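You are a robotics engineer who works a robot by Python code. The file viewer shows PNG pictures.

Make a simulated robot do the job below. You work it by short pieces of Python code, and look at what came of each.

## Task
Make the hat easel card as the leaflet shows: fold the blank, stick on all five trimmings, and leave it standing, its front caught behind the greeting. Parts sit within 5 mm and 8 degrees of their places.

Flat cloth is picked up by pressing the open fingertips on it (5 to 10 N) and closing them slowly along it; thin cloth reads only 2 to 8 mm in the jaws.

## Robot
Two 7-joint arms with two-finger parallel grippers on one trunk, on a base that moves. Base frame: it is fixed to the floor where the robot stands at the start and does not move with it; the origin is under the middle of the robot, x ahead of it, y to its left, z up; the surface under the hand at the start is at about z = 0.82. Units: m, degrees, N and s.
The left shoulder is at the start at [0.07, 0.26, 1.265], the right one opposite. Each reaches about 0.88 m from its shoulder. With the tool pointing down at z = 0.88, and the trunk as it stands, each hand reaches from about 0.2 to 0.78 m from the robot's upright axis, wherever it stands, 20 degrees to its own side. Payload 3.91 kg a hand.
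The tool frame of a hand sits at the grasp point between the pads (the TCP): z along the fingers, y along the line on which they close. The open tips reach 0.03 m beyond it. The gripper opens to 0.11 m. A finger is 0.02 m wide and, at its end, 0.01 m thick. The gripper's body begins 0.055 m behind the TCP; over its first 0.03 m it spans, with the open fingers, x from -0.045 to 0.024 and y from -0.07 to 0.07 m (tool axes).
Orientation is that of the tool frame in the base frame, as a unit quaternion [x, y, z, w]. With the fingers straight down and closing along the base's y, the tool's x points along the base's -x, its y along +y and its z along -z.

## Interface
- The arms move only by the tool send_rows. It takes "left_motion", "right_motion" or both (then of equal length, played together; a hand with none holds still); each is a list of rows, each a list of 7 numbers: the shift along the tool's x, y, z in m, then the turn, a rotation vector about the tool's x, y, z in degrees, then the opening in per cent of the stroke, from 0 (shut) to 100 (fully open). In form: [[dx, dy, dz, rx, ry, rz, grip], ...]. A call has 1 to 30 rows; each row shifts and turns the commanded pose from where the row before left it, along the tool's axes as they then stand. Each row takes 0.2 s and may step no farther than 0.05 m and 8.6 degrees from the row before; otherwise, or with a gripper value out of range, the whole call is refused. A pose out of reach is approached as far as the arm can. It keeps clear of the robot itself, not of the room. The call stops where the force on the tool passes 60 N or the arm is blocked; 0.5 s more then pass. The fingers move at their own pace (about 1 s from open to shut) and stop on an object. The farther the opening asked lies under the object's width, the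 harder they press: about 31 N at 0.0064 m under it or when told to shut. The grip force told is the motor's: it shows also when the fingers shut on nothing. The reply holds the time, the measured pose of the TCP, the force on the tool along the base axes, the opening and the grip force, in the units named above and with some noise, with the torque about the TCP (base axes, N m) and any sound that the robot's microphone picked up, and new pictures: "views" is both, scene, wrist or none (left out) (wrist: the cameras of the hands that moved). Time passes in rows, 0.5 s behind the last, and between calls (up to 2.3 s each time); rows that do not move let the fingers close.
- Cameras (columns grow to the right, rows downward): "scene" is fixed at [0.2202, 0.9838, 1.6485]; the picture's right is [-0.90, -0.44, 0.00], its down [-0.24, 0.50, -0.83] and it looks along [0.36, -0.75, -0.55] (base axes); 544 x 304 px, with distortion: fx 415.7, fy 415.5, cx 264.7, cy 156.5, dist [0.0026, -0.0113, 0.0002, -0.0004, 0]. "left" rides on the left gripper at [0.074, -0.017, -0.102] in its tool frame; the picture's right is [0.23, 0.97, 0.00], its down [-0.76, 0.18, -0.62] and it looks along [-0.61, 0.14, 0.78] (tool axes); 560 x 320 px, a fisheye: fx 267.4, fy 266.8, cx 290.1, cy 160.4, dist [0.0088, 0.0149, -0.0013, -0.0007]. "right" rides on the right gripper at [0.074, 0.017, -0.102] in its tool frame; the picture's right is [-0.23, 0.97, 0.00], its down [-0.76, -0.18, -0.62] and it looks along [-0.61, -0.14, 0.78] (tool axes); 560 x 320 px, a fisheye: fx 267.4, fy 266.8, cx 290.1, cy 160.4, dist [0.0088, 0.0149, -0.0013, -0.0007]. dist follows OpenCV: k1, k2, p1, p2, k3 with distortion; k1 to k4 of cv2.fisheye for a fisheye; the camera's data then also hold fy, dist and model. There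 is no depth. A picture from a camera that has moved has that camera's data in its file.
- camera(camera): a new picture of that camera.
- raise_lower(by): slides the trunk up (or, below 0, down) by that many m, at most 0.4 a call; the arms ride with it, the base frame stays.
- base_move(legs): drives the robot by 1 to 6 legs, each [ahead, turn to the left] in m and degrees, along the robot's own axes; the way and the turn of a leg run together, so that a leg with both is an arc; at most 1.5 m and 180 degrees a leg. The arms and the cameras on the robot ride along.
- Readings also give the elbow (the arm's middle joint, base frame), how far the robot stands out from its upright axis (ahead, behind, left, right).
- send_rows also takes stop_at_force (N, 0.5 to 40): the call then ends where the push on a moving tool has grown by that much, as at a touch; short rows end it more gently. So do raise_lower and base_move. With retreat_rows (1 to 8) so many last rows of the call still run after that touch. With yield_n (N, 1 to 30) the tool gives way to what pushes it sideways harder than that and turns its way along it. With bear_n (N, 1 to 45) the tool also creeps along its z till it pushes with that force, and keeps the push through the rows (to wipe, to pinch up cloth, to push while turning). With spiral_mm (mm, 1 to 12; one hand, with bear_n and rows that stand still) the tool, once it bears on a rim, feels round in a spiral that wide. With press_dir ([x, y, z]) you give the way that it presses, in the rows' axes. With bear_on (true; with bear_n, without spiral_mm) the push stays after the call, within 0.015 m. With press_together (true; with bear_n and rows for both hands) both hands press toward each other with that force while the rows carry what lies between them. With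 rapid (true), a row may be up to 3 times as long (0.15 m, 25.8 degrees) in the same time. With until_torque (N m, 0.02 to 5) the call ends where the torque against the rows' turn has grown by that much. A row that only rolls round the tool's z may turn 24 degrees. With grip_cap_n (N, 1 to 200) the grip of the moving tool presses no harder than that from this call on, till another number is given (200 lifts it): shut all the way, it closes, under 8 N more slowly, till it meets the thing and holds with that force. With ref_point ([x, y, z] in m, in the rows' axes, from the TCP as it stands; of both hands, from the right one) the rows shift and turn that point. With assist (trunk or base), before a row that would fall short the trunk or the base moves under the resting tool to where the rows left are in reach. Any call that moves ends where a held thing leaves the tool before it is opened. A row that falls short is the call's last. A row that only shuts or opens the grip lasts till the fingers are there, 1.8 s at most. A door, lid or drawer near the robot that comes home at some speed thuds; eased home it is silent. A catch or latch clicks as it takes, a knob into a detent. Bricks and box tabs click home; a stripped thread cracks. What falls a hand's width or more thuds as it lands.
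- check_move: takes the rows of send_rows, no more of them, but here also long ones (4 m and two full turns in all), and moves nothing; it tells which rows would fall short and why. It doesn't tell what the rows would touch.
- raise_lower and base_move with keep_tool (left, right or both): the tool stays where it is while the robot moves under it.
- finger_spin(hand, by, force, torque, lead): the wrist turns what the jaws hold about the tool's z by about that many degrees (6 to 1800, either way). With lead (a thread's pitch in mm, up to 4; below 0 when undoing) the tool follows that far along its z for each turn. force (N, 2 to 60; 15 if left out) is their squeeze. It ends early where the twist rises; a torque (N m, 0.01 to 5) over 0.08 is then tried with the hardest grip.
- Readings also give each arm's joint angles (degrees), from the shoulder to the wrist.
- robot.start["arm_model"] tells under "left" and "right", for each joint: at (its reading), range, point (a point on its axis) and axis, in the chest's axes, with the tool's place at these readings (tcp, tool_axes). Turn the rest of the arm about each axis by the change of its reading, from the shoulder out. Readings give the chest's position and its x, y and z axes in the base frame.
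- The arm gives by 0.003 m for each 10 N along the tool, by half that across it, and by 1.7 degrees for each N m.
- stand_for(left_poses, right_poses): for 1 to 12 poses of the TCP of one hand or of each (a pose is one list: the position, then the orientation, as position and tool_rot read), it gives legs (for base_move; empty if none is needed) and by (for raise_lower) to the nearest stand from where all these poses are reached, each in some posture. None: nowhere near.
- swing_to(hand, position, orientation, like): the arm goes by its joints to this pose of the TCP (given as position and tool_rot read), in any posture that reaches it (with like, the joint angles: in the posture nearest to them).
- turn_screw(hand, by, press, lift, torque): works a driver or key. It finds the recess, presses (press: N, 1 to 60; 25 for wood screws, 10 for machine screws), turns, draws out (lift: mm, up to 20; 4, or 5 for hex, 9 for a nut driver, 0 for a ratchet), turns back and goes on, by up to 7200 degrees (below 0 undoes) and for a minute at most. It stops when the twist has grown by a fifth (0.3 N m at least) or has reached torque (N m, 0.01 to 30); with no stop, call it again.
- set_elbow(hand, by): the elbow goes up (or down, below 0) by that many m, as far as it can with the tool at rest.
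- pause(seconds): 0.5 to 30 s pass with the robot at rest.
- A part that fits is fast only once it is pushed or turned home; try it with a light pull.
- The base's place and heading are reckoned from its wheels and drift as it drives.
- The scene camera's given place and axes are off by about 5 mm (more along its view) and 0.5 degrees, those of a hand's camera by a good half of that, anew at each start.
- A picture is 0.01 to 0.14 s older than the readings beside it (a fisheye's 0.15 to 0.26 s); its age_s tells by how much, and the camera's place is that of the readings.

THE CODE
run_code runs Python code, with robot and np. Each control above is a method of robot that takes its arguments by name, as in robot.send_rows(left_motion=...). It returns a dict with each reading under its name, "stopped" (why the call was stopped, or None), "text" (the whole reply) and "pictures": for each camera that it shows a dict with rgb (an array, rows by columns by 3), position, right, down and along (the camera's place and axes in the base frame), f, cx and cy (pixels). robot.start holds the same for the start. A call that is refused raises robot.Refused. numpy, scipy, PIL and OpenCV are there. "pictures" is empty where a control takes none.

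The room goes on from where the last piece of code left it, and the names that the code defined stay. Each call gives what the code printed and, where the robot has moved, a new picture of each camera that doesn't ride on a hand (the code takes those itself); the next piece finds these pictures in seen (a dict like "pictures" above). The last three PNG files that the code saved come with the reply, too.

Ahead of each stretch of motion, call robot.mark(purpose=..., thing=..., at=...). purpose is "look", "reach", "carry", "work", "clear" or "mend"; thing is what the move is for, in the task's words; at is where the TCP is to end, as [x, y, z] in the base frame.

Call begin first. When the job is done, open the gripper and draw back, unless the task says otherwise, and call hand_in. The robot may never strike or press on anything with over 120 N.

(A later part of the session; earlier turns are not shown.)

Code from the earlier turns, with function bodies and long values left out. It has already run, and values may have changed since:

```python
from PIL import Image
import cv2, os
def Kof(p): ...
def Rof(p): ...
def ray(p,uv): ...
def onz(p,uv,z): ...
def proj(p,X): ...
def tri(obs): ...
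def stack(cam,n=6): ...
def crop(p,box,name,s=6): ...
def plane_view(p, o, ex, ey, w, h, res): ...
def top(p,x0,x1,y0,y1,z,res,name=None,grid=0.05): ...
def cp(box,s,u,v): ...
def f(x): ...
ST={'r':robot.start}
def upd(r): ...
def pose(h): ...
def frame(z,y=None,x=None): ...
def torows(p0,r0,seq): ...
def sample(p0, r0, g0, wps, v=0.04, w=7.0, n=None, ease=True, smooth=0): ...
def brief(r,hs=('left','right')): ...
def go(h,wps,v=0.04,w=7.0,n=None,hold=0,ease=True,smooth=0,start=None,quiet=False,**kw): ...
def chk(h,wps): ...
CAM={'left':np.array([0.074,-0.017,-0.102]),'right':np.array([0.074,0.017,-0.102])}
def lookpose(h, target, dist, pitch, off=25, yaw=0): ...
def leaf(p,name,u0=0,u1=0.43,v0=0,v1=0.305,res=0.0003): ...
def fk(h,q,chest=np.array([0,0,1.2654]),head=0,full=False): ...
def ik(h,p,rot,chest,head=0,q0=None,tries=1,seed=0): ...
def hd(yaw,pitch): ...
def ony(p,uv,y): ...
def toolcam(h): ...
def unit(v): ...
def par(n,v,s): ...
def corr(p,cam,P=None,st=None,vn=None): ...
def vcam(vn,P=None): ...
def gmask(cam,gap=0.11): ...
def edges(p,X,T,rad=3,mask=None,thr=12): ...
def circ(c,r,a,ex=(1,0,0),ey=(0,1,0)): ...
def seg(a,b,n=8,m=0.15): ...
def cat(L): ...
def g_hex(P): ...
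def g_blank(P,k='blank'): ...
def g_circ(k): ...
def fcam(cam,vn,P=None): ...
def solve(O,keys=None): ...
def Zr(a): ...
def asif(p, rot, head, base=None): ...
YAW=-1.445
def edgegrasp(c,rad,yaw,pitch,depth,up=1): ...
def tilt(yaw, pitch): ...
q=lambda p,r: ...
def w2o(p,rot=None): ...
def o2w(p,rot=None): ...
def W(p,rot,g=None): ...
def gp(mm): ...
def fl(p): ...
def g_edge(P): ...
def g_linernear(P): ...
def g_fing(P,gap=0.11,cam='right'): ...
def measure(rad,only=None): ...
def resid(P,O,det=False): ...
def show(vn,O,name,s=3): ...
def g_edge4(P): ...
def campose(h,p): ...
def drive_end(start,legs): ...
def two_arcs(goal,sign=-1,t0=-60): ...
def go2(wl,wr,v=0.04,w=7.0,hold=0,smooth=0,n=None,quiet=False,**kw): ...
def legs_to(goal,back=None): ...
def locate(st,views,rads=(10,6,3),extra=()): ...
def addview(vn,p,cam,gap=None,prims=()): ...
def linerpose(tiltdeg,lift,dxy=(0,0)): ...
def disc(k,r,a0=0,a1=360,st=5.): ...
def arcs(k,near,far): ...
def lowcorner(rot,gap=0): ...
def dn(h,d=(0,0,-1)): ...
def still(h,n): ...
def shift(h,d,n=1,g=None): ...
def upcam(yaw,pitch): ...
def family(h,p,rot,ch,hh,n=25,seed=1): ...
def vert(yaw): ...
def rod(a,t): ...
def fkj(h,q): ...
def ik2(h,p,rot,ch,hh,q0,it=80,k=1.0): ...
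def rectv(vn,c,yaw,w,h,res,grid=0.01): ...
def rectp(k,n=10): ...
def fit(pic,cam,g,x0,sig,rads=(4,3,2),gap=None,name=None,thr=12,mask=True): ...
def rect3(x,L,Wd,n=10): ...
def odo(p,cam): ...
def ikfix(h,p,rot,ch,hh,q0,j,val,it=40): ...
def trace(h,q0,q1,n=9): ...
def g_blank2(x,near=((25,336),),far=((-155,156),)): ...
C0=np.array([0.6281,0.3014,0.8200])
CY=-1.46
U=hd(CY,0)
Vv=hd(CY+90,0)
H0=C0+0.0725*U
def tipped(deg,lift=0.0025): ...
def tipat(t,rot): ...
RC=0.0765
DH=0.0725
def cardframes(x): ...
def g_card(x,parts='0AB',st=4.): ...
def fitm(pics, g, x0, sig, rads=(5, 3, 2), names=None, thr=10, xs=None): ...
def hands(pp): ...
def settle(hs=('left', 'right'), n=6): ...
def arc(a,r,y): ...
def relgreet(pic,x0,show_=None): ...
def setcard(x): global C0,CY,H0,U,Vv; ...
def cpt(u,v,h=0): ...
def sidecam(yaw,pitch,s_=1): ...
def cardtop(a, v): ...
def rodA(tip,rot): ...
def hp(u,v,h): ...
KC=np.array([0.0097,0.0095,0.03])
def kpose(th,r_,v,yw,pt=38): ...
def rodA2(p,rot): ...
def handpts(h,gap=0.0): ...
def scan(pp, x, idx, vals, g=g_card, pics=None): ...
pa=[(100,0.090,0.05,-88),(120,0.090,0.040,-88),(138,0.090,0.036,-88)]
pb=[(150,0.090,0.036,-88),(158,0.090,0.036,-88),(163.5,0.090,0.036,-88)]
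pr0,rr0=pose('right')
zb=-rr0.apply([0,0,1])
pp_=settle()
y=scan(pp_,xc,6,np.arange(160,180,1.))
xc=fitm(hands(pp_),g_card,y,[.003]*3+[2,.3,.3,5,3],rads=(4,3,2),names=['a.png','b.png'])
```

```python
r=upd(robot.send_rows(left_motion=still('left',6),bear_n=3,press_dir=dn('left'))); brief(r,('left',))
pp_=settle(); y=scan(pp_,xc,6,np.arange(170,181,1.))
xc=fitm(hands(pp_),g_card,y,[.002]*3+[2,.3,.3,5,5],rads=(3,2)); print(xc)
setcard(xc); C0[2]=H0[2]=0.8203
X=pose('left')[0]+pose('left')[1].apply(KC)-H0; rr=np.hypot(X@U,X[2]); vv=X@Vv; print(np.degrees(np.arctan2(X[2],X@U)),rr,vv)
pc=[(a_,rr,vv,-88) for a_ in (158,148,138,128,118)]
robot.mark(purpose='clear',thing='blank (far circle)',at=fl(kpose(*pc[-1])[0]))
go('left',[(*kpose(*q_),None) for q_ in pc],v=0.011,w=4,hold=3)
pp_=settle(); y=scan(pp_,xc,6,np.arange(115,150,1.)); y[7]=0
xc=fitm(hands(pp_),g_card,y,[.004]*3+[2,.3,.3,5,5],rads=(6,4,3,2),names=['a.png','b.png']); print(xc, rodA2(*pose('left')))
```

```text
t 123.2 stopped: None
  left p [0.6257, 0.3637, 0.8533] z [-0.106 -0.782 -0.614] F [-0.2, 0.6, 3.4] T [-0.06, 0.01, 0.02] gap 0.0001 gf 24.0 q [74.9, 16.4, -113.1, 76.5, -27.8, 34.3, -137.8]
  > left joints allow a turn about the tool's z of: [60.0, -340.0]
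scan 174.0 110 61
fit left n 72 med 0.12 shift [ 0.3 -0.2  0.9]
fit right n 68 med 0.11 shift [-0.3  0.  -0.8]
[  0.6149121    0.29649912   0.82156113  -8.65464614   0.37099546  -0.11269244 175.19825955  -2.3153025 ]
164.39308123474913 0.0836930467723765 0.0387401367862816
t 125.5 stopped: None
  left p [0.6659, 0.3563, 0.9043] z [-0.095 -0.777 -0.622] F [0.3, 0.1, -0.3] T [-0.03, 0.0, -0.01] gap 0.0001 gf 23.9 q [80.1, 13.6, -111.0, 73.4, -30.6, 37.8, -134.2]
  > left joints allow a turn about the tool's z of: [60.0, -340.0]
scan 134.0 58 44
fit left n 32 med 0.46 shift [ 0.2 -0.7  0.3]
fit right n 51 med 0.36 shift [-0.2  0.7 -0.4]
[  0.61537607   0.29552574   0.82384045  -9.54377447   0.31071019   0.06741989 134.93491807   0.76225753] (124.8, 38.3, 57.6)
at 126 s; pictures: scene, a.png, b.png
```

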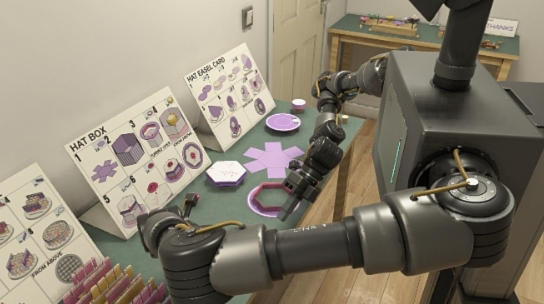

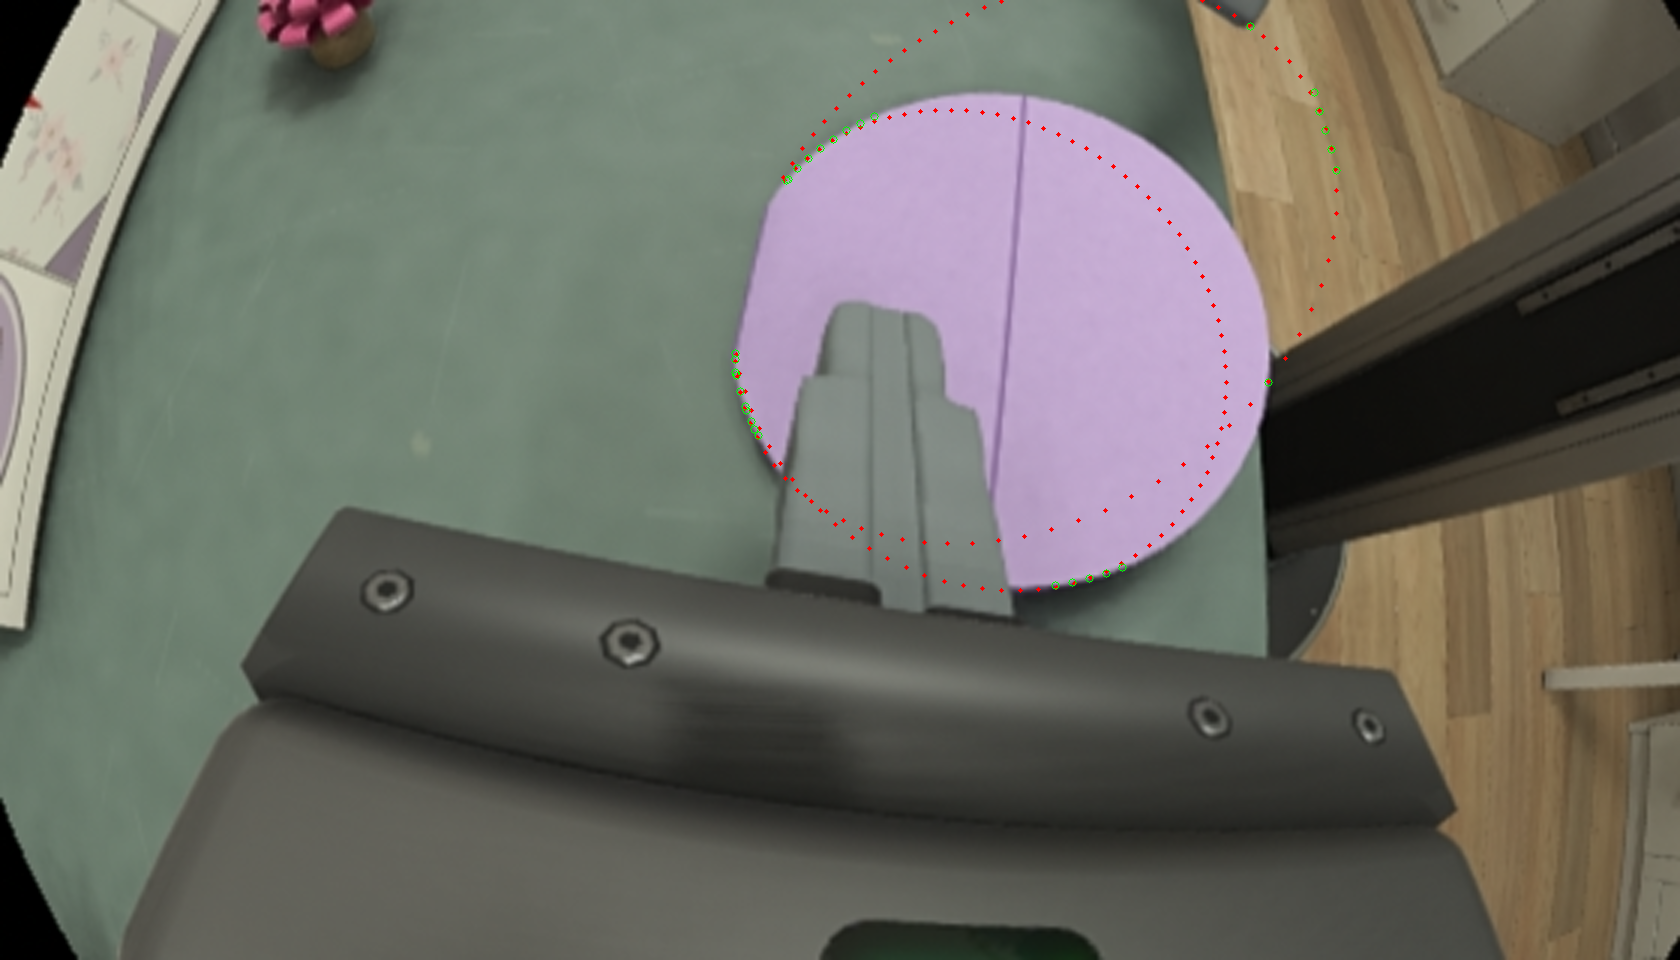

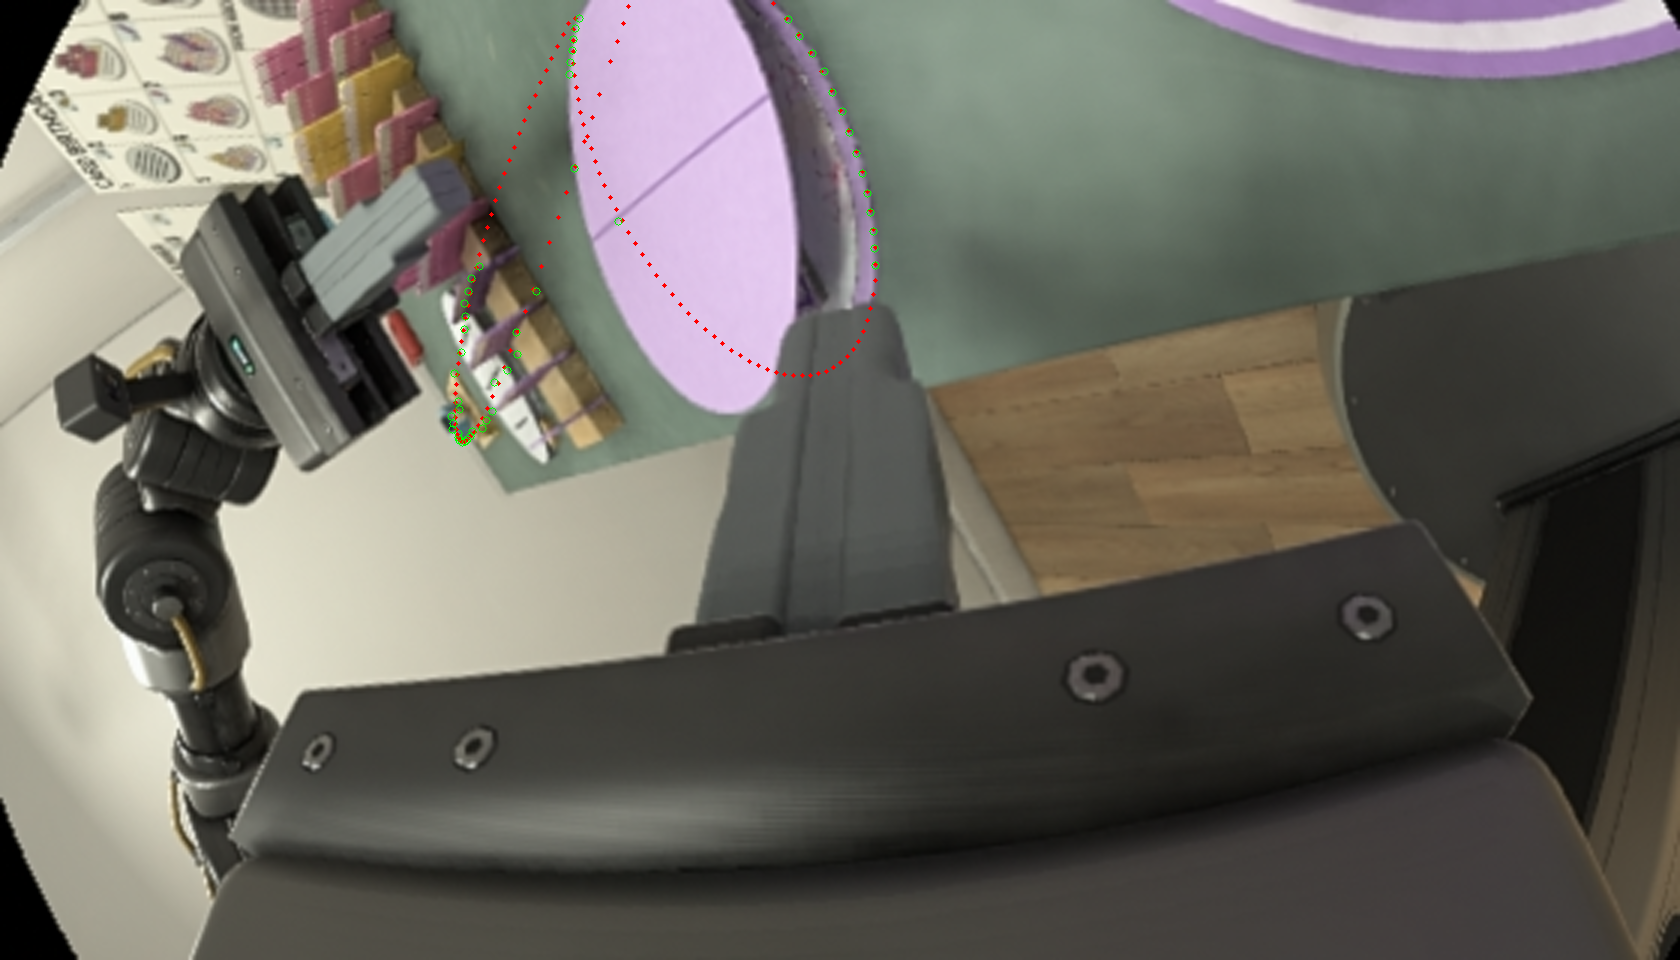

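```python
y=np.array([0.6149,0.2962,0.821,-8.9,0.3,-0.1,165,0]); y=scan(pp_,y,6,np.arange(150,178,1.))
xc=fitm(hands(pp_),g_card,y,[.003]*3+[2,.3,.3,5,3],rads=(4,3,2),names=['a.png','b.png']); print(xc)
```

```text
scan 168.0 75 36
fit left n 78 med 0.07 shift [0.1 0.1 1. ]
fit right n 68 med 0.09 shift [-0.3 -0.2 -1. ]
[  0.61600768   0.29697054   0.82108746  -7.95903792   0.36647901  -0.01692043 166.68852475   1.45105452]
at 126 s; pictures: a.png, b.png
```

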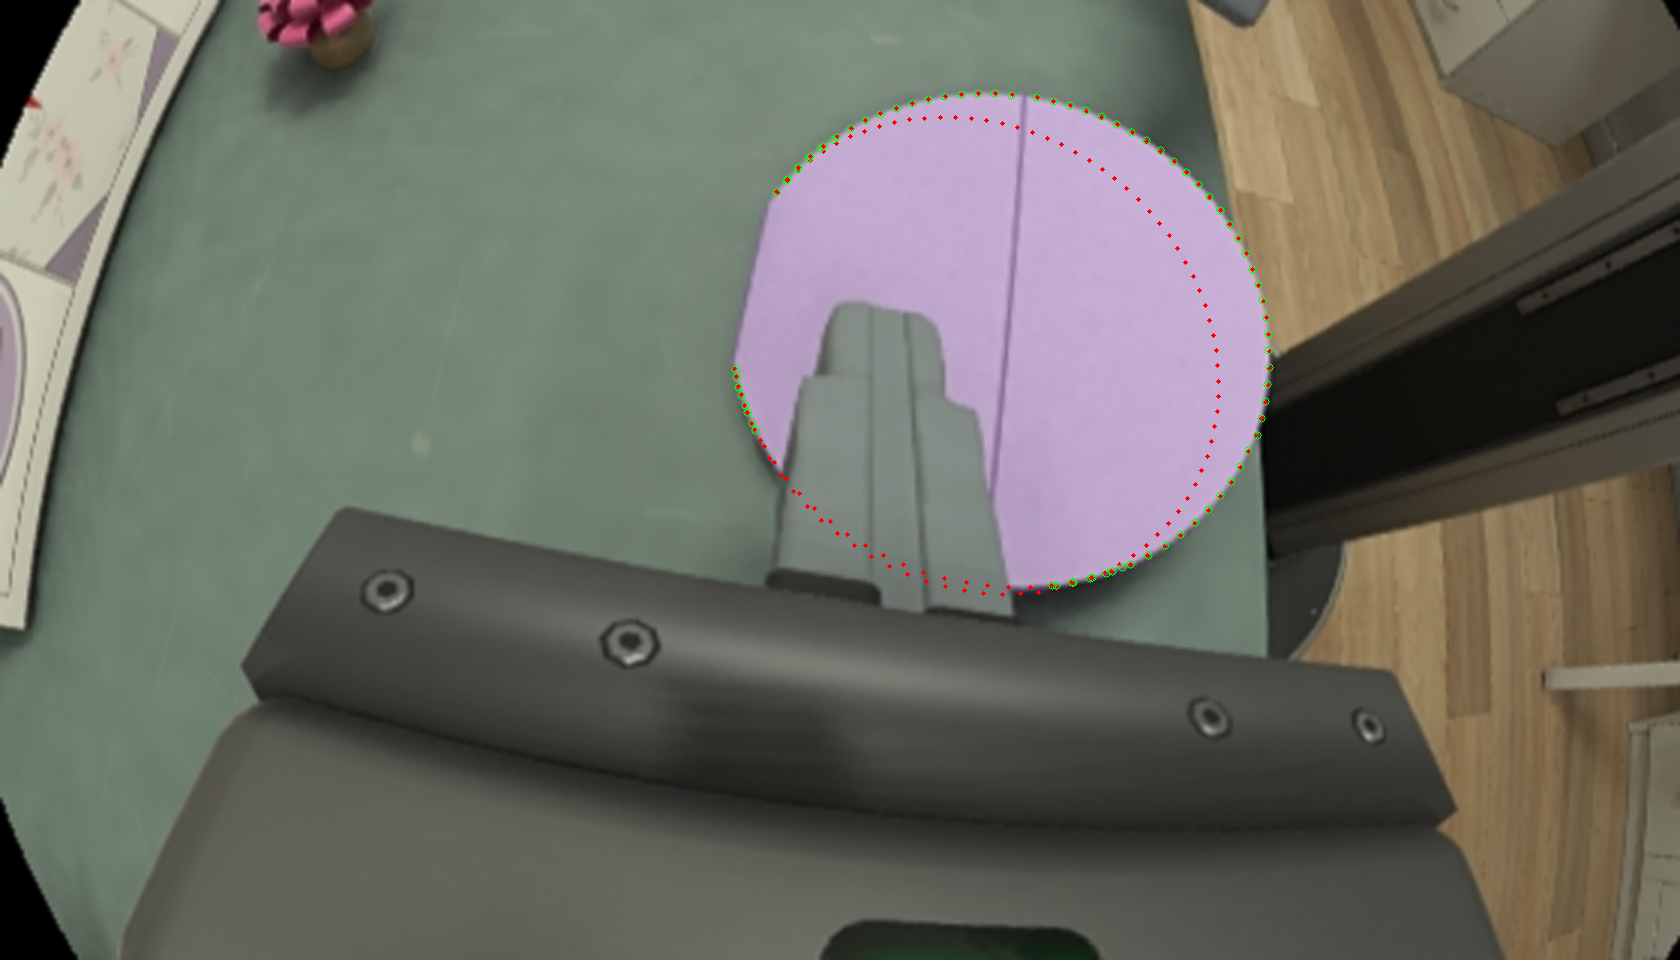

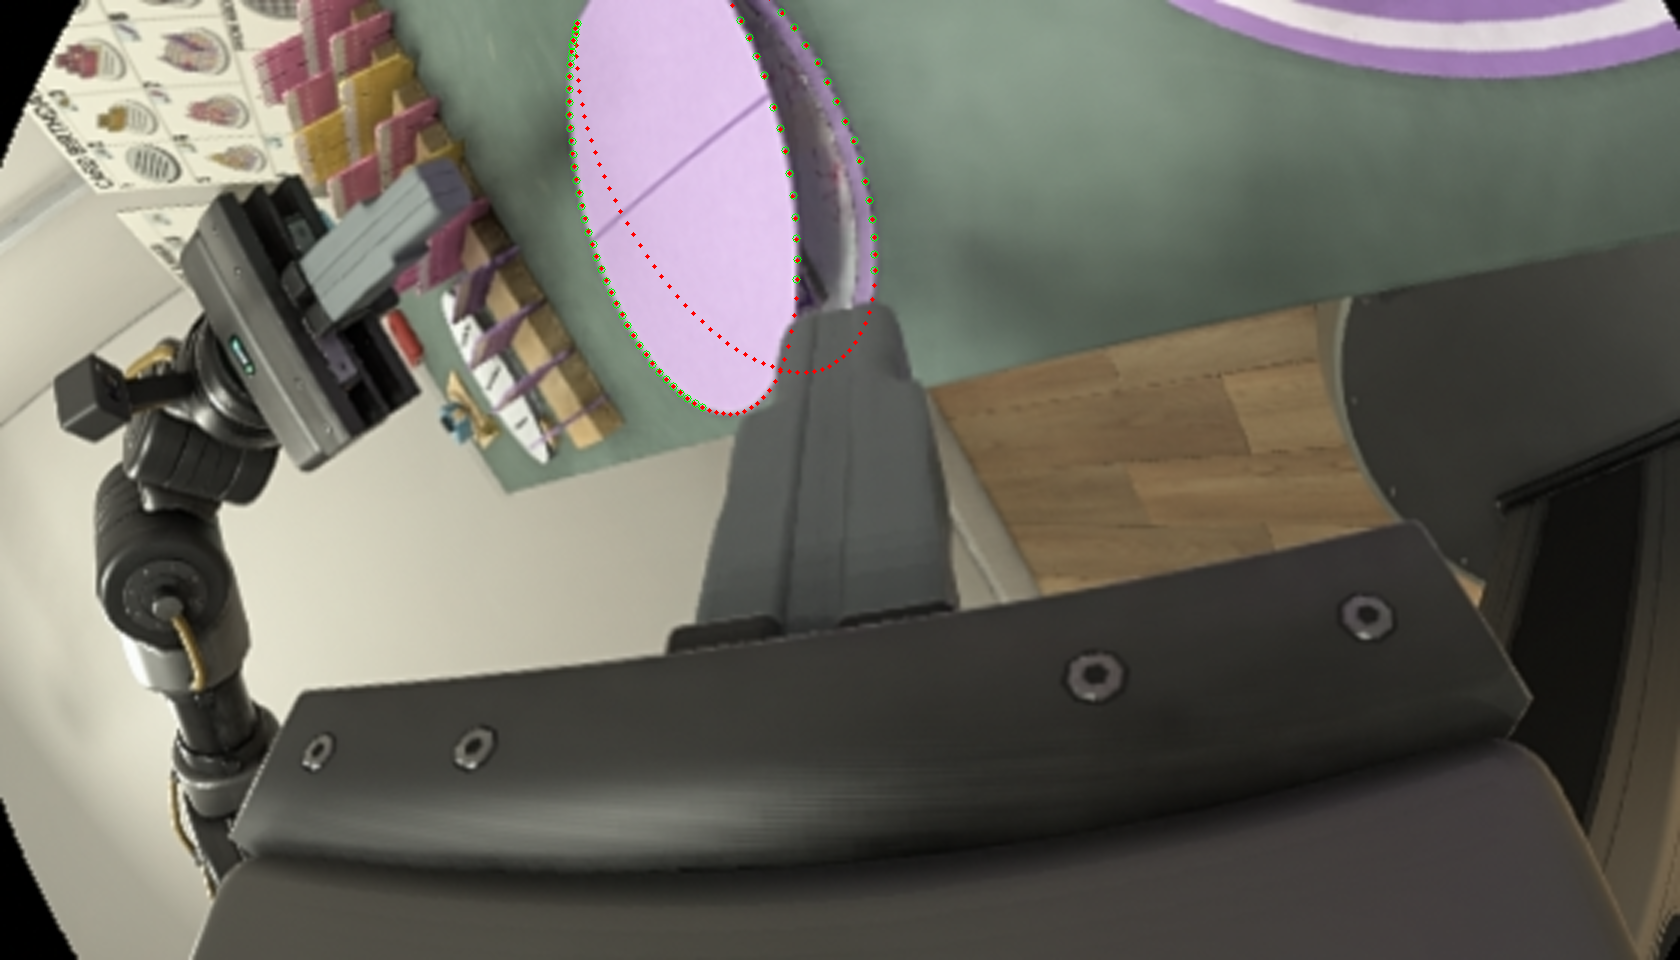

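```python
pp=settle()
sc=stack('scene',6)
Image.fromarray(cv2.resize(sc['rgb'],None,fx=2,fy=2,interpolation=cv2.INTER_CUBIC)).save('s.png')
Image.fromarray(cv2.resize(pp['left']['rgb'],None,fx=2,fy=2,interpolation=cv2.INTER_CUBIC)).save('l.png')
Image.fromarray(cv2.resize(pp['right']['rgb'],None,fx=2,fy=2,interpolation=cv2.INTER_CUBIC)).save('r.png')
import os; print(sorted(os.listdir('.')))
print(ST['r']['text'])
```

```text
['.link', '.mark', '.new', '.shown', 'a.png', 'b.png', 'c.png', 'l.png', 'left.png', 'now.json', 'pics', 'printed.txt', 'r.png', 'right.png', 's.png', 'scene.png']
t: 125.5
left_position: [0.6659, 0.3563, 0.9043]
left_tool_rot: [-0.595, 0.676, -0.289, -0.325]
left_force: [0.3, 0.1, -0.3]
left_mean force: [0.14, 0.0, 0.11]
left_torque: [-0.03, 0.0, -0.01]
left_finger_gap: 0.0001
left_gripper_force: 23.9
left_joint angles: [80.1, 13.6, -111.0, 73.4, -30.6, 37.8, -134.2]
left_elbow: [0.4786, 0.6558, 1.1872]
right_position: [0.5407, 0.1765, 0.8937]
right_tool_rot: [0.898, -0.211, 0.089, -0.375]
right_force: [0.7, -0.1, -0.5]
right_mean force: [0.03, 0.03, -0.04]
right_torque: [0.0, 0.07, 0.01]
right_finger_gap: 0.0002
right_gripper_force: 22.0
right_joint angles: [41.4, 55.1, -98.4, 141.9, 6.7, -56.9, -36.4]
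right_elbow: [0.5693, -0.2395, 1.0747]
left joints allow a turn about the tool's z of: [60.0, -340.0]
trunk travel left (down, up): [-0.772, 0.168]
robot x, y, heading: [0.1714, 0.2106, 19.1]
stands out: [0.642, 0.284, 0.401, 0.622]
chest position: [0.1724, 0.2083, 1.2619]
chest axes: [[0.9442, 0.3295, -0.0002], [-0.3295, 0.9442, 0.0001], [0.0002, 0.0, 1.0]]
at 126 s; pictures: s.png, l.png, r.png
```

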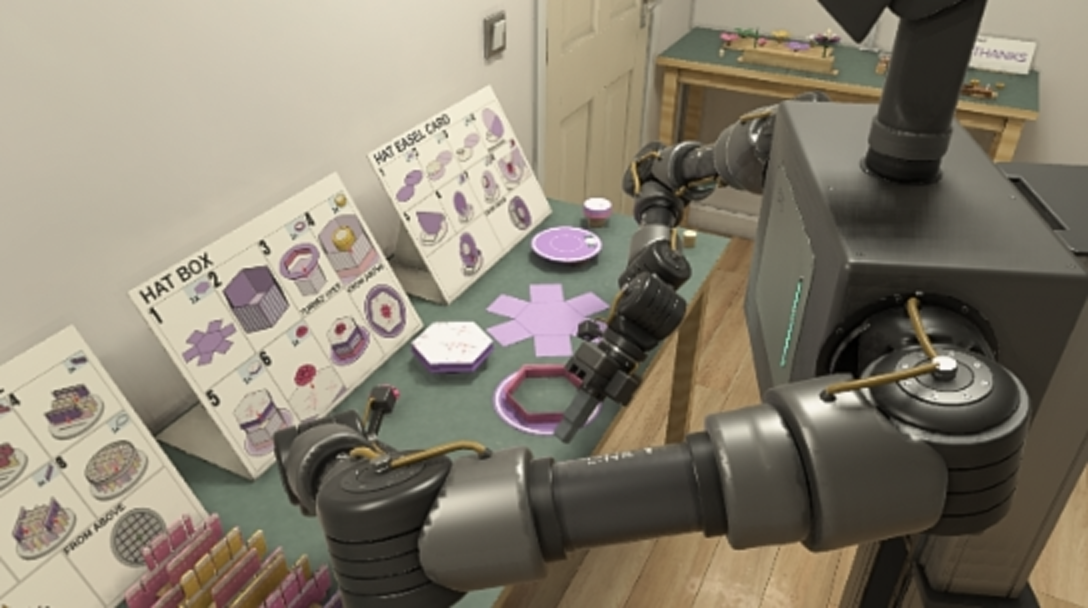

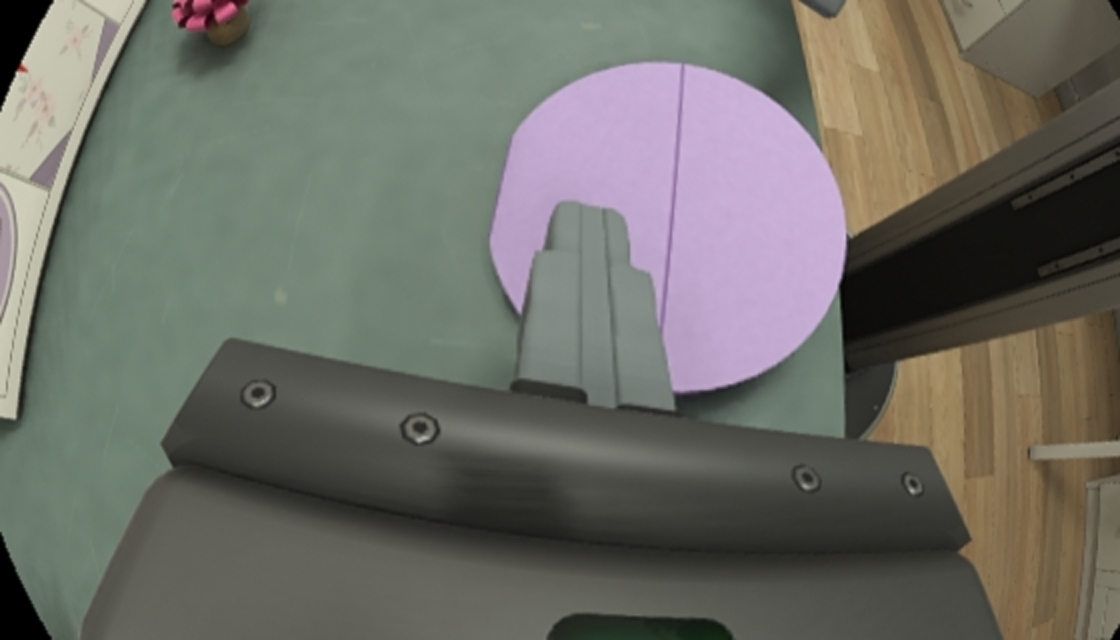

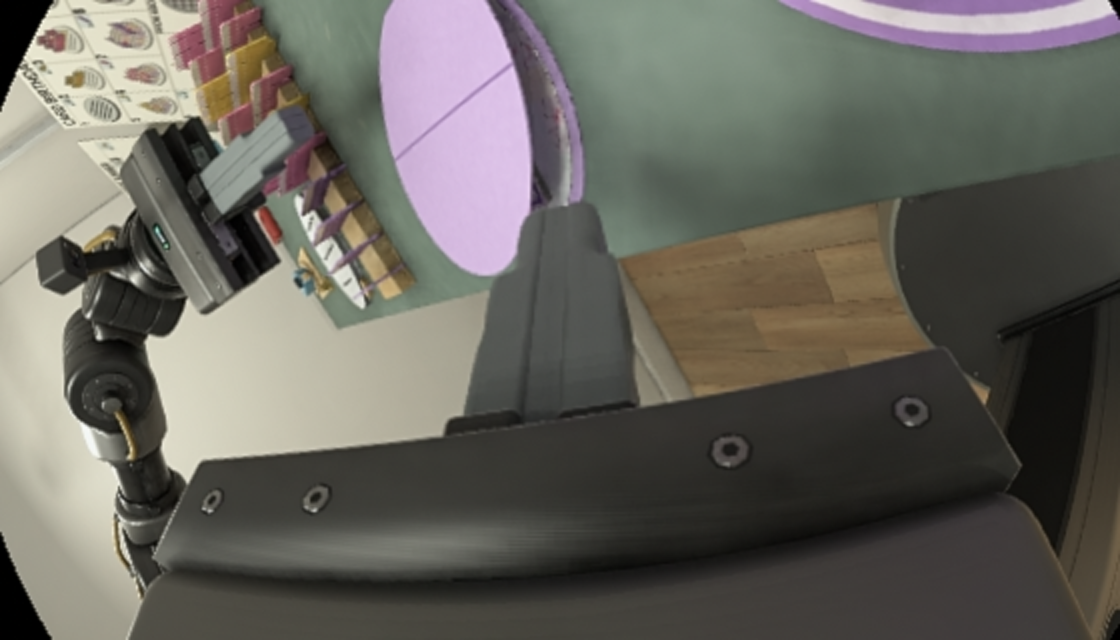

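```python
pl,pr=odo(pp['left'],'left'),odo(pp['right'],'right')
xc2=fitm([(pl,'left'),(pr,'right')],lambda x:g_card(x,'AB'),xc,[.003,.003,.0005,2,.3,.3,3,2],names=['a.png','b.png'])
print(np.round(xc2,4))
print(CAM, YAW)
for j in robot.start['arm_model']['left']['joints'] if 'joints' in robot.start['arm_model']['left'] else [robot.start['arm_model']['left']]: print(j)
```

```text
fit left n 63 med 0.07 shift [0.2 0.2 0.9]
fit right n 50 med 0.07 shift [-0.2 -0.3 -0.7]
[  0.6161   0.2974   0.821   -8.1446   0.3435   0.0077 166.6919   1.4934]
{'left': array([ 0.074, -0.017, -0.102]), 'right': array([ 0.074,  0.017, -0.102])} -1.445
{'at': [114.91, 10.1, -95.51, 125.07, -74.69, 19.36, -153.57], 'range': [[-66.0, 170.0], [-23.0, 147.0], [-147.0, 147.0], [2.0, 144.0], [-84.0, 84.0], [-115.0, 115.0], [-172.0, 172.0]], 'point': [[0.0698, 0.188, 0.0001], [0.0698, 0.2603, 0.0], [0.1711, 0.2803, 0.0471], [0.4138, 0.2963, 0.1566], [0.3587, 0.0738, 0.109], [0.3817, 0.0624, 0.0359], [0.3818, 0.0624, -0.0191]], 'axis': [[0.0, -1.0, 0.0001], [-0.4214, 0.0001, 0.9069], [-0.8928, -0.1754, -0.4148], [0.4042, 0.0945, -0.9098], [-0.845, 0.4194, -0.3318], [0.4446, 0.8957, 0.0002], [-0.0004, -0.0001, 1.0]], 'slides': [False, False, False, False, False, False, False], 'tcp': [0.3818, 0.0624, -0.1541], 'tool_axes': [[-1.0, -0.0006, -0.0004], [-0.0006, 1.0, 0.0001], [0.0004, 0.0001, -1.0]]}
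at 126 s; pictures: a.png, b.png
```

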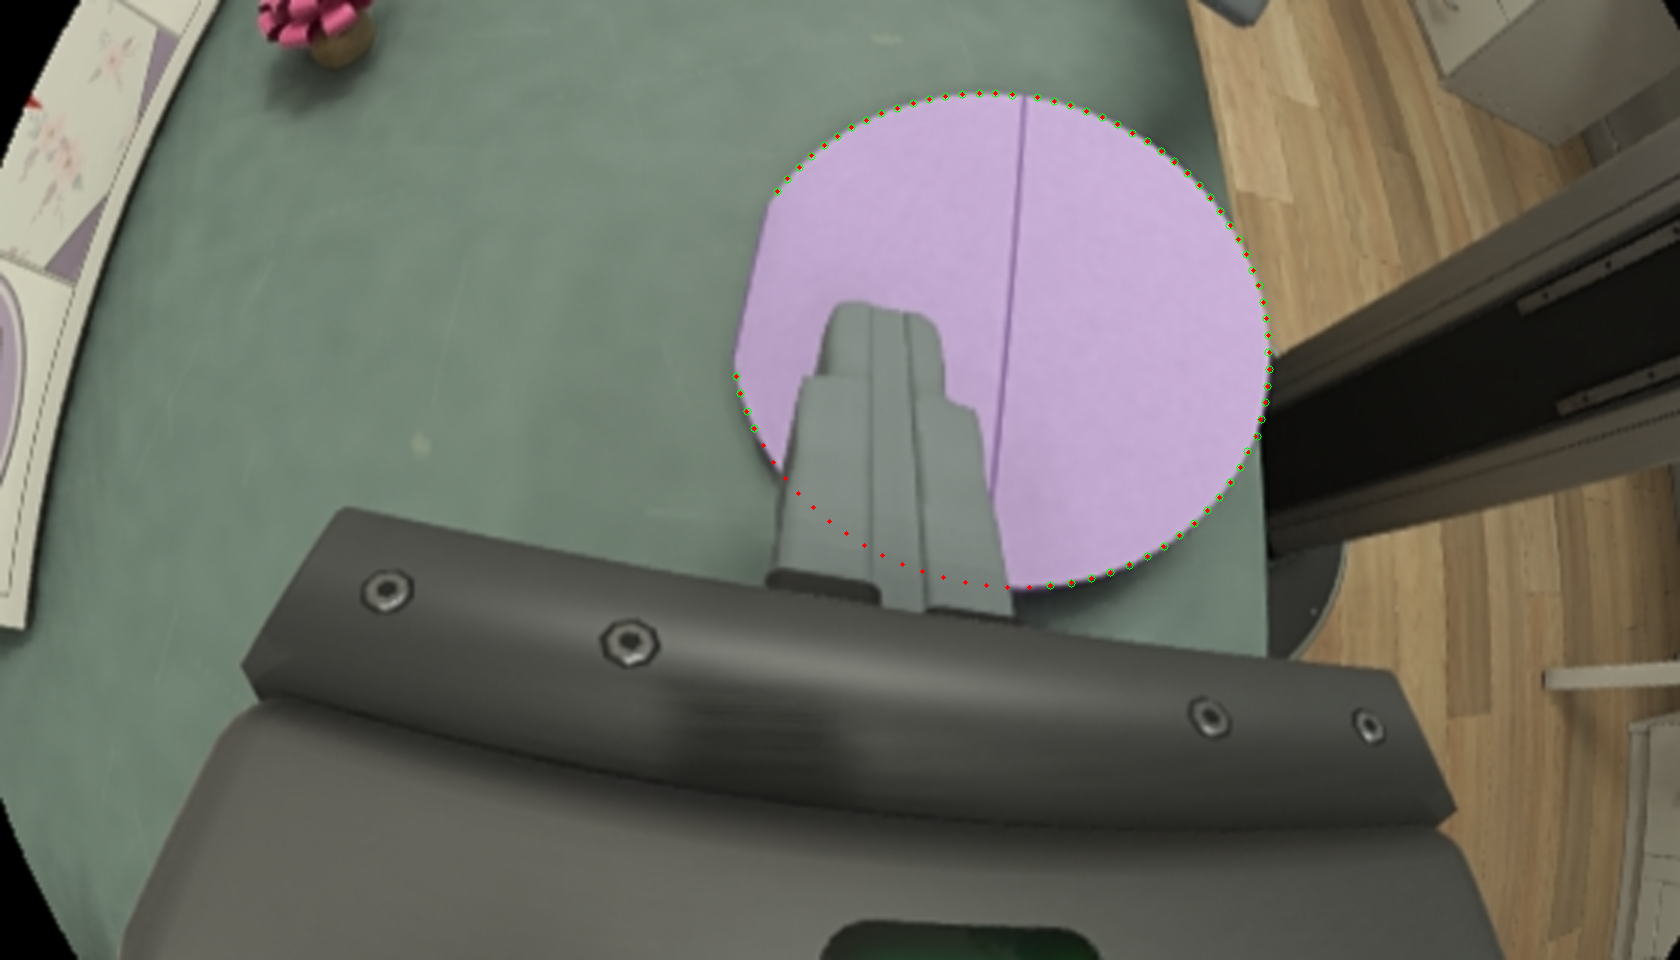

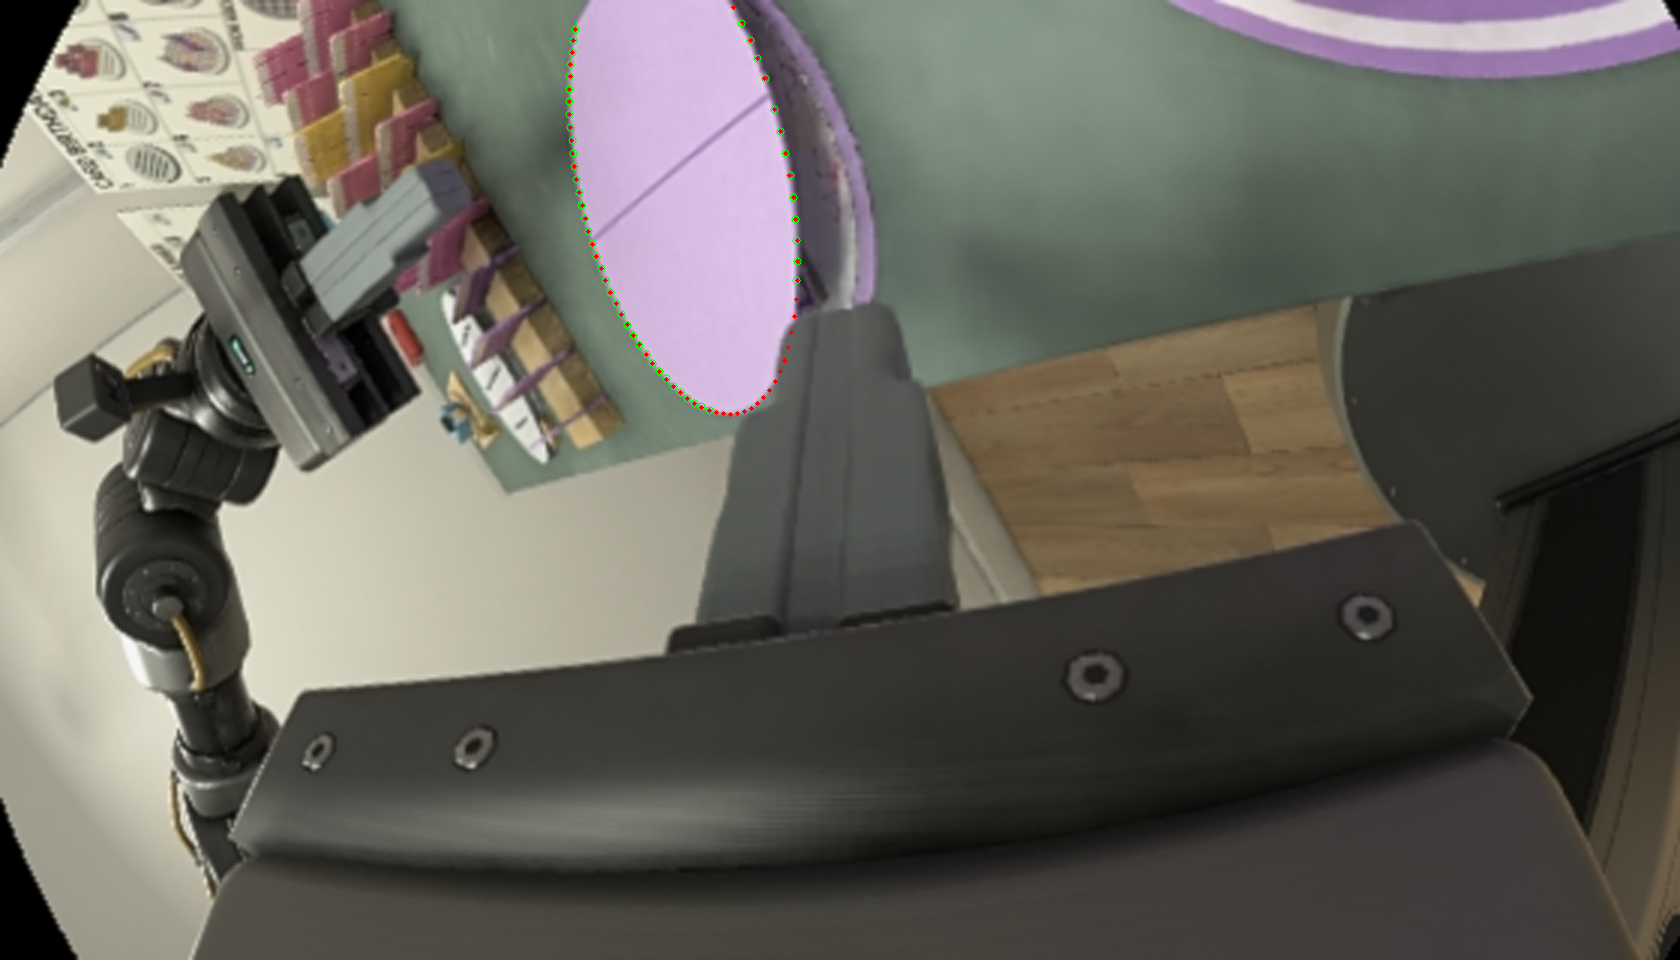

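```python
xc=xc2.copy(); setcard(xc)
def tocard(P): P=np.asarray(P)-C0; return np.stack([P@U,P@Vv,P[...,2]],-1)
def finepts(h,gap=0.0):
    P=[]
    def box(x0,x1,y0,y1,z0,z1,n):
        P.append(np.array([[x,y,z] for x in np.linspace(x0,x1,n[0]) for y in np.linspace(y0,y1,n[1]) for z in np.linspace(z0,z1,n[2])]))
    for s_ in (1,-1):
        box(-.0097,.0097,s_*gap/2,s_*(gap/2+.0102),0.002,.03,(11,6,29)); box(-.0097,.0097,s_*gap/2,s_*(gap/2+.016),-.05,.002,(11,6,40))
    return np.vstack(P)
def ddisc(Pc,al):
    # signed height below the far circle (positive = inside the clam) and distance, Pc in card axes
    a=np.array([-np.cos(np.radians(al)),0,np.sin(np.radians(al))]); n=np.array([np.sin(np.radians(al)),0,np.cos(np.radians(al))])
    D=Pc-(np.array([DH,0,0.0005])+a*DH); s=D@a; v=D[:,1]; hgt=-(D@n)-0.0007; rr=np.hypot(s,v)-RC
    return hgt,rr
def clear(Pc,al):
    hgt,rr=ddisc(Pc,al); return np.where(rr<0,hgt,np.where(hgt>0,np.hypot(hgt,rr),rr)).min()
def spose(az,head,pitch,ov,gap=0,h=0.001):
    rot=sidecam(CY+head,pitch); e=cpt(-(RC-ov)*np.cos(np.radians(az)),-(RC-ov)*np.sin(np.radians(az)),h)
    sy=-np.sign(rot.apply([0,1,0])[2]); return e-rot.apply([0,sy*(gap/2+.0102),.03]),rot
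def tabclear(h,p,rot,gap):
    Wp=rot.apply(handpts(h,gap))+p; Wp=Wp[handpts(h,gap)[:,2]<-0.045]
    dx=(0.5235-0.025*(Wp[:,1]-0.3)*-1)-Wp[:,0]; dz=Wp[:,2]-0.8195
    return np.where((dx>0)&(dz>0),np.hypot(dx,dz),np.maximum(dx,dz)).min()
FP=finepts('right'); r=ST['r']; ch=np.array(r['chest position']); hh=r['robot x, y, heading'][2]
for az,head in [(25,35),(30,30),(35,35),(35,45),(40,40),(45,45),(40,55),(30,50)]:
  for pitch in (20,25,30):
    p,rot=spose(az,head,pitch,0.007,h=0.003)
    print(az,head,pitch,'clr',round(clear(tocard(rot.apply(FP)+p),13.3)*1000,1),'tab',round(tabclear('right',p,rot,0)*1000,1),ik2('right',p,rot,ch,hh,r['right_joint angles']))
```

```text
25 35 20 clr 4.6 tab 38.8 (array([ -20.,    6.,  -54.,  117.,   50.,  -18., -107.]), 0.0, 27, array([ 0.22, -0.07,  0.9 ]))
25 35 25 clr 3.3 tab 42.6 (array([ -20.,    4.,  -53.,  120.,   52.,  -25., -112.]), 0.0, 24, array([ 0.22, -0.05,  0.9 ]))
25 35 30 clr 1.8 tab 45.0 (array([ -20.,    1.,  -51.,  122.,   54.,  -32., -118.]), 0.0, 22, array([ 0.22, -0.03,  0.9 ]))
30 30 20 clr 4.4 tab 41.6 (array([ -21.,    2.,  -53.,  116.,   53.,  -15., -109.]), 0.0, 25, array([ 0.21, -0.05,  0.9 ]))
30 30 25 clr 3.2 tab 44.2 (array([ -21.,    0.,  -52.,  119.,   55.,  -22., -114.]), 0.0, 23, array([ 0.2 , -0.03,  0.9 ]))
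30 30 30 clr 1.8 tab 47.2 (array([ -21.,   -3.,  -50.,  121.,   57.,  -29., -120.]), 0.0, 20, array([ 0.2 , -0.01,  0.9 ]))
35 35 20 clr 3.5 tab 34.8 (array([ -20.,    8.,  -53.,  118.,   49.,  -19., -106.]), 0.0, 26, array([ 0.23, -0.08,  0.9 ]))
35 35 25 clr 2.3 tab 38.2 (array([ -20.,    6.,  -52.,  121.,   51.,  -26., -111.]), 0.0, 23, array([ 0.22, -0.06,  0.9 ]))
35 35 30 clr 0.9 tab 40.8 (array([ -20.,    3.,  -50.,  123.,   53.,  -33., -117.]), 0.0, 21, array([ 0.22, -0.04,  0.9 ]))
35 45 20 clr 2.8 tab 20.3 (array([-15.,  18., -58., 121.,  45., -24., -98.]), 0.0, 23, array([ 0.28, -0.13,  0.9 ]))
35 45 25 clr 1.4 tab 27.1 (array([ -15.,   16.,  -56.,  124.,   45.,  -32., -102.]), 0.0, 20, array([ 0.28, -0.12,  0.9 ]))
35 45 30 clr -0.0 tab 29.7 (array([ -15.,   13.,  -54.,  126.,   46.,  -39., -107.]), 0.0, 18, array([ 0.27, -0.1 ,  0.9 ]))
40 40 20 clr 2.4 tab 23.5 (array([ -18.,   14.,  -55.,  120.,   46.,  -22., -102.]), 0.0, 24, array([ 0.25, -0.11,  0.9 ]))
40 40 25 clr 1.3 tab 30.3 (array([ -18.,   12.,  -53.,  123.,   47.,  -29., -106.]), 0.0, 21, array([ 0.25, -0.1 ,  0.9 ]))
40 40 30 clr 0.0 tab 32.5 (array([ -18.,    9.,  -51.,  125.,   49.,  -37., -112.]), 0.0, 19, array([ 0.24, -0.08,  0.9 ]))
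45 45 20 clr 1.3 tab 18.7 (array([-14.,  20., -58., 122.,  44., -24., -96.]), 0.0, 22, array([ 0.29, -0.14,  0.91]))
45 45 25 clr 0.2 tab 20.7 (array([ -14.,   18.,  -56.,  124.,   45.,  -32., -100.]), 0.0, 20, array([ 0.29, -0.13,  0.9 ]))
45 45 30 clr -1.1 tab 23.9 (array([ -14.,   16.,  -53.,  127.,   45.,  -40., -105.]), 0.0, 17, array([ 0.28, -0.11,  0.9 ]))
40 55 20 clr 1.3 tab 9.0 (array([ -5.,  30., -67., 122.,  41., -26., -86.]), 0.0, 22, array([ 0.36, -0.18,  0.92]))
40 55 25 clr 0.0 tab 11.2 (array([ -4.,  30., -66., 125.,  40., -34., -88.]), 0.0, 19, array([ 0.36, -0.17,  0.92]))
40 55 30 clr -1.6 tab 13.4 (array([ -4.,  28., -64., 127.,  40., -43., -90.]), 0.0, 17, array([ 0.37, -0.16,  0.92]))
30 50 20 clr 2.9 tab 20.2 (array([-11.,  23., -62., 121.,  43., -25., -94.]), 0.0, 23, array([ 0.31, -0.15,  0.91]))
30 50 25 clr 1.4 tab 23.0 (array([-11.,  21., -60., 124.,  43., -33., -97.]), 0.0, 20, array([ 0.31, -0.14,  0.9 ]))
30 50 30 clr 0.0 tab 26.0 (array([ -11.,   19.,  -58.,  126.,   44.,  -42., -101.]), 0.0, 18, array([ 0.31, -0.12,  0.9 ]))
at 126 s; pictures: none, as the robot has not moved
```

```python
def alpha_for(p,rot,gap):
    P=np.vstack([finepts('right',gap),handpts('right',gap)]); Pc=tocard(rot.apply(P)+p)
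    for al in np.arange(85,10,-0.5):
        hgt,rr=ddisc(Pc,al); m=(rr<0)&(hgt<0)&(hgt>-0.003)
        if m.any():
            i=np.where(m)[0][np.argmin(hgt[m])]; return al,(P[i]*1000).round(0),(Pc[i]*1000).round(0)
for az,head in [(35,35),(35,45)]:
  for g,pitch in [(0,30),(20,30),(40,30),(60,30),(80,30),(110,30),(20,33),(40,37),(60,41),(80,45),(110,50),(110,40),(110,55)]:
    p,rot=spose(az,head,pitch,0.008,g/1000); print(az,head,g,pitch,alpha_for(p,rot,g/1000),p.round(3))
for az,head in [(35,35),(35,45)]:
    p,rot=spose(az,head,30,0.008); p2,rot2=spose(az,head,45,0.008,.11)
    chk('right',[(p-rot.apply([0,0,.035]),rot,None),(p,rot,None),(p2,rot2,None)])
```

```text
35 35 0 30 (np.float64(12.0), array([  8., -10.,  12.]), array([-56., -49.,  28.])) [0.536 0.257 0.845]
35 35 20 30 (np.float64(21.0), array([ 10., -20.,   6.]), array([-51., -48.,  48.])) [0.541 0.259 0.854]
35 35 40 30 (np.float64(32.0), array([ 10., -36.,   2.]), array([-43., -42.,  72.])) [0.545 0.262 0.862]
35 35 60 30 (np.float64(39.5), array([ 10., -46.,   2.]), array([-35., -36.,  90.])) [0.55  0.264 0.871]
35 35 80 30 (np.float64(47.0), array([ 10., -50.,  30.]), array([ -9., -18.,  88.])) [0.554 0.266 0.88 ]
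35 35 110 30 (np.float64(58.5), array([ 10., -65.,  30.]), array([  3., -10., 114.])) [0.561 0.269 0.893]
35 35 20 33 (np.float64(24.0), array([ 10., -26.,   2.]), array([-49., -46.,  55.])) [0.542 0.26  0.854]
35 35 40 37 (np.float64(33.5), array([ 10., -36.,  -6.]), array([-42., -41.,  76.])) [0.55  0.264 0.863]
35 35 60 41 (np.float64(42.5), array([ 10., -46., -14.]), array([-32., -34.,  95.])) [0.558 0.268 0.871]
35 35 80 45 (np.float64(51.0), array([ 10., -56.,   2.]), array([ -5., -16.,  96.])) [0.568 0.273 0.878]
35 35 110 50 (np.float64(64.5), array([ 10., -71.,   2.]), array([ 20.,   2., 110.])) [0.582 0.28  0.886]
35 35 110 40 (np.float64(61.5), array([ 10., -65.,  30.]), array([ 18.,   1., 101.])) [0.572 0.275 0.89 ]
35 35 110 55 (np.float64(66.5), array([ 10., -71.,   2.]), array([ 28.,   8., 102.])) [0.587 0.283 0.883]
35 45 0 30 (np.float64(12.5), array([ 10., -10.,  11.]), array([-54., -51.,  28.])) [0.538 0.254 0.845]
35 45 20 30 (np.float64(21.5), array([ 10., -20.,   5.]), array([-50., -47.,  48.])) [0.542 0.257 0.854]
35 45 40 30 (np.float64(32.0), array([ 10., -36.,   1.]), array([-44., -41.,  73.])) [0.546 0.26  0.862]
35 45 60 30 (np.float64(39.5), array([ 10., -46.,   2.]), array([-36., -33.,  90.])) [0.55  0.263 0.871]
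35 45 80 30 (np.float64(45.5), array([ 10., -50.,  30.]), array([-14., -11.,  88.])) [0.554 0.266 0.88 ]
35 45 110 30 (np.float64(56.5), array([ 10., -65.,  30.]), array([ -3.,  -0., 114.])) [0.56  0.27  0.893]
35 45 20 33 (np.float64(24.5), array([ 10., -26.,   1.]), array([-49., -46.,  56.])) [0.544 0.258 0.854]
35 45 40 37 (np.float64(33.5), array([ 10., -36.,  -7.]), array([-42., -39.,  76.])) [0.55  0.263 0.863]
35 45 60 41 (np.float64(42.0), array([ 10., -46., -15.]), array([-33., -30.,  96.])) [0.558 0.269 0.871]
35 45 80 45 (np.float64(50.0), array([ 10., -56., -21.]), array([-21., -18., 112.])) [0.566 0.275 0.878]
35 45 110 50 (np.float64(61.0), array([ 10., -71.,   2.]), array([ 12.,  15., 110.])) [0.58  0.285 0.886]
35 45 110 40 (np.float64(58.5), array([ 10., -71.,   2.]), array([ -3.,   1., 123.])) [0.57  0.278 0.89 ]
35 45 110 55 (np.float64(62.5), array([ 10., -71., -34.]), array([  4.,   7., 132.])) [0.584 0.288 0.883]
right hand would fall short: row 3 (row 3: the arm would meet the robot's body; short by 0.02 m and 5.0 degrees; another posture of the arm reaches the last pose; with assist the robot looks for a place from which the rows are in reach)
right hand would fall short: row 3 (row 3: the arm would meet the robot's body; short by 0.008 m and 2.0 degrees; another posture of the arm reaches the last pose; with assist the robot looks for a place from which the rows are in reach)
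at 126 s; pictures: scene
```

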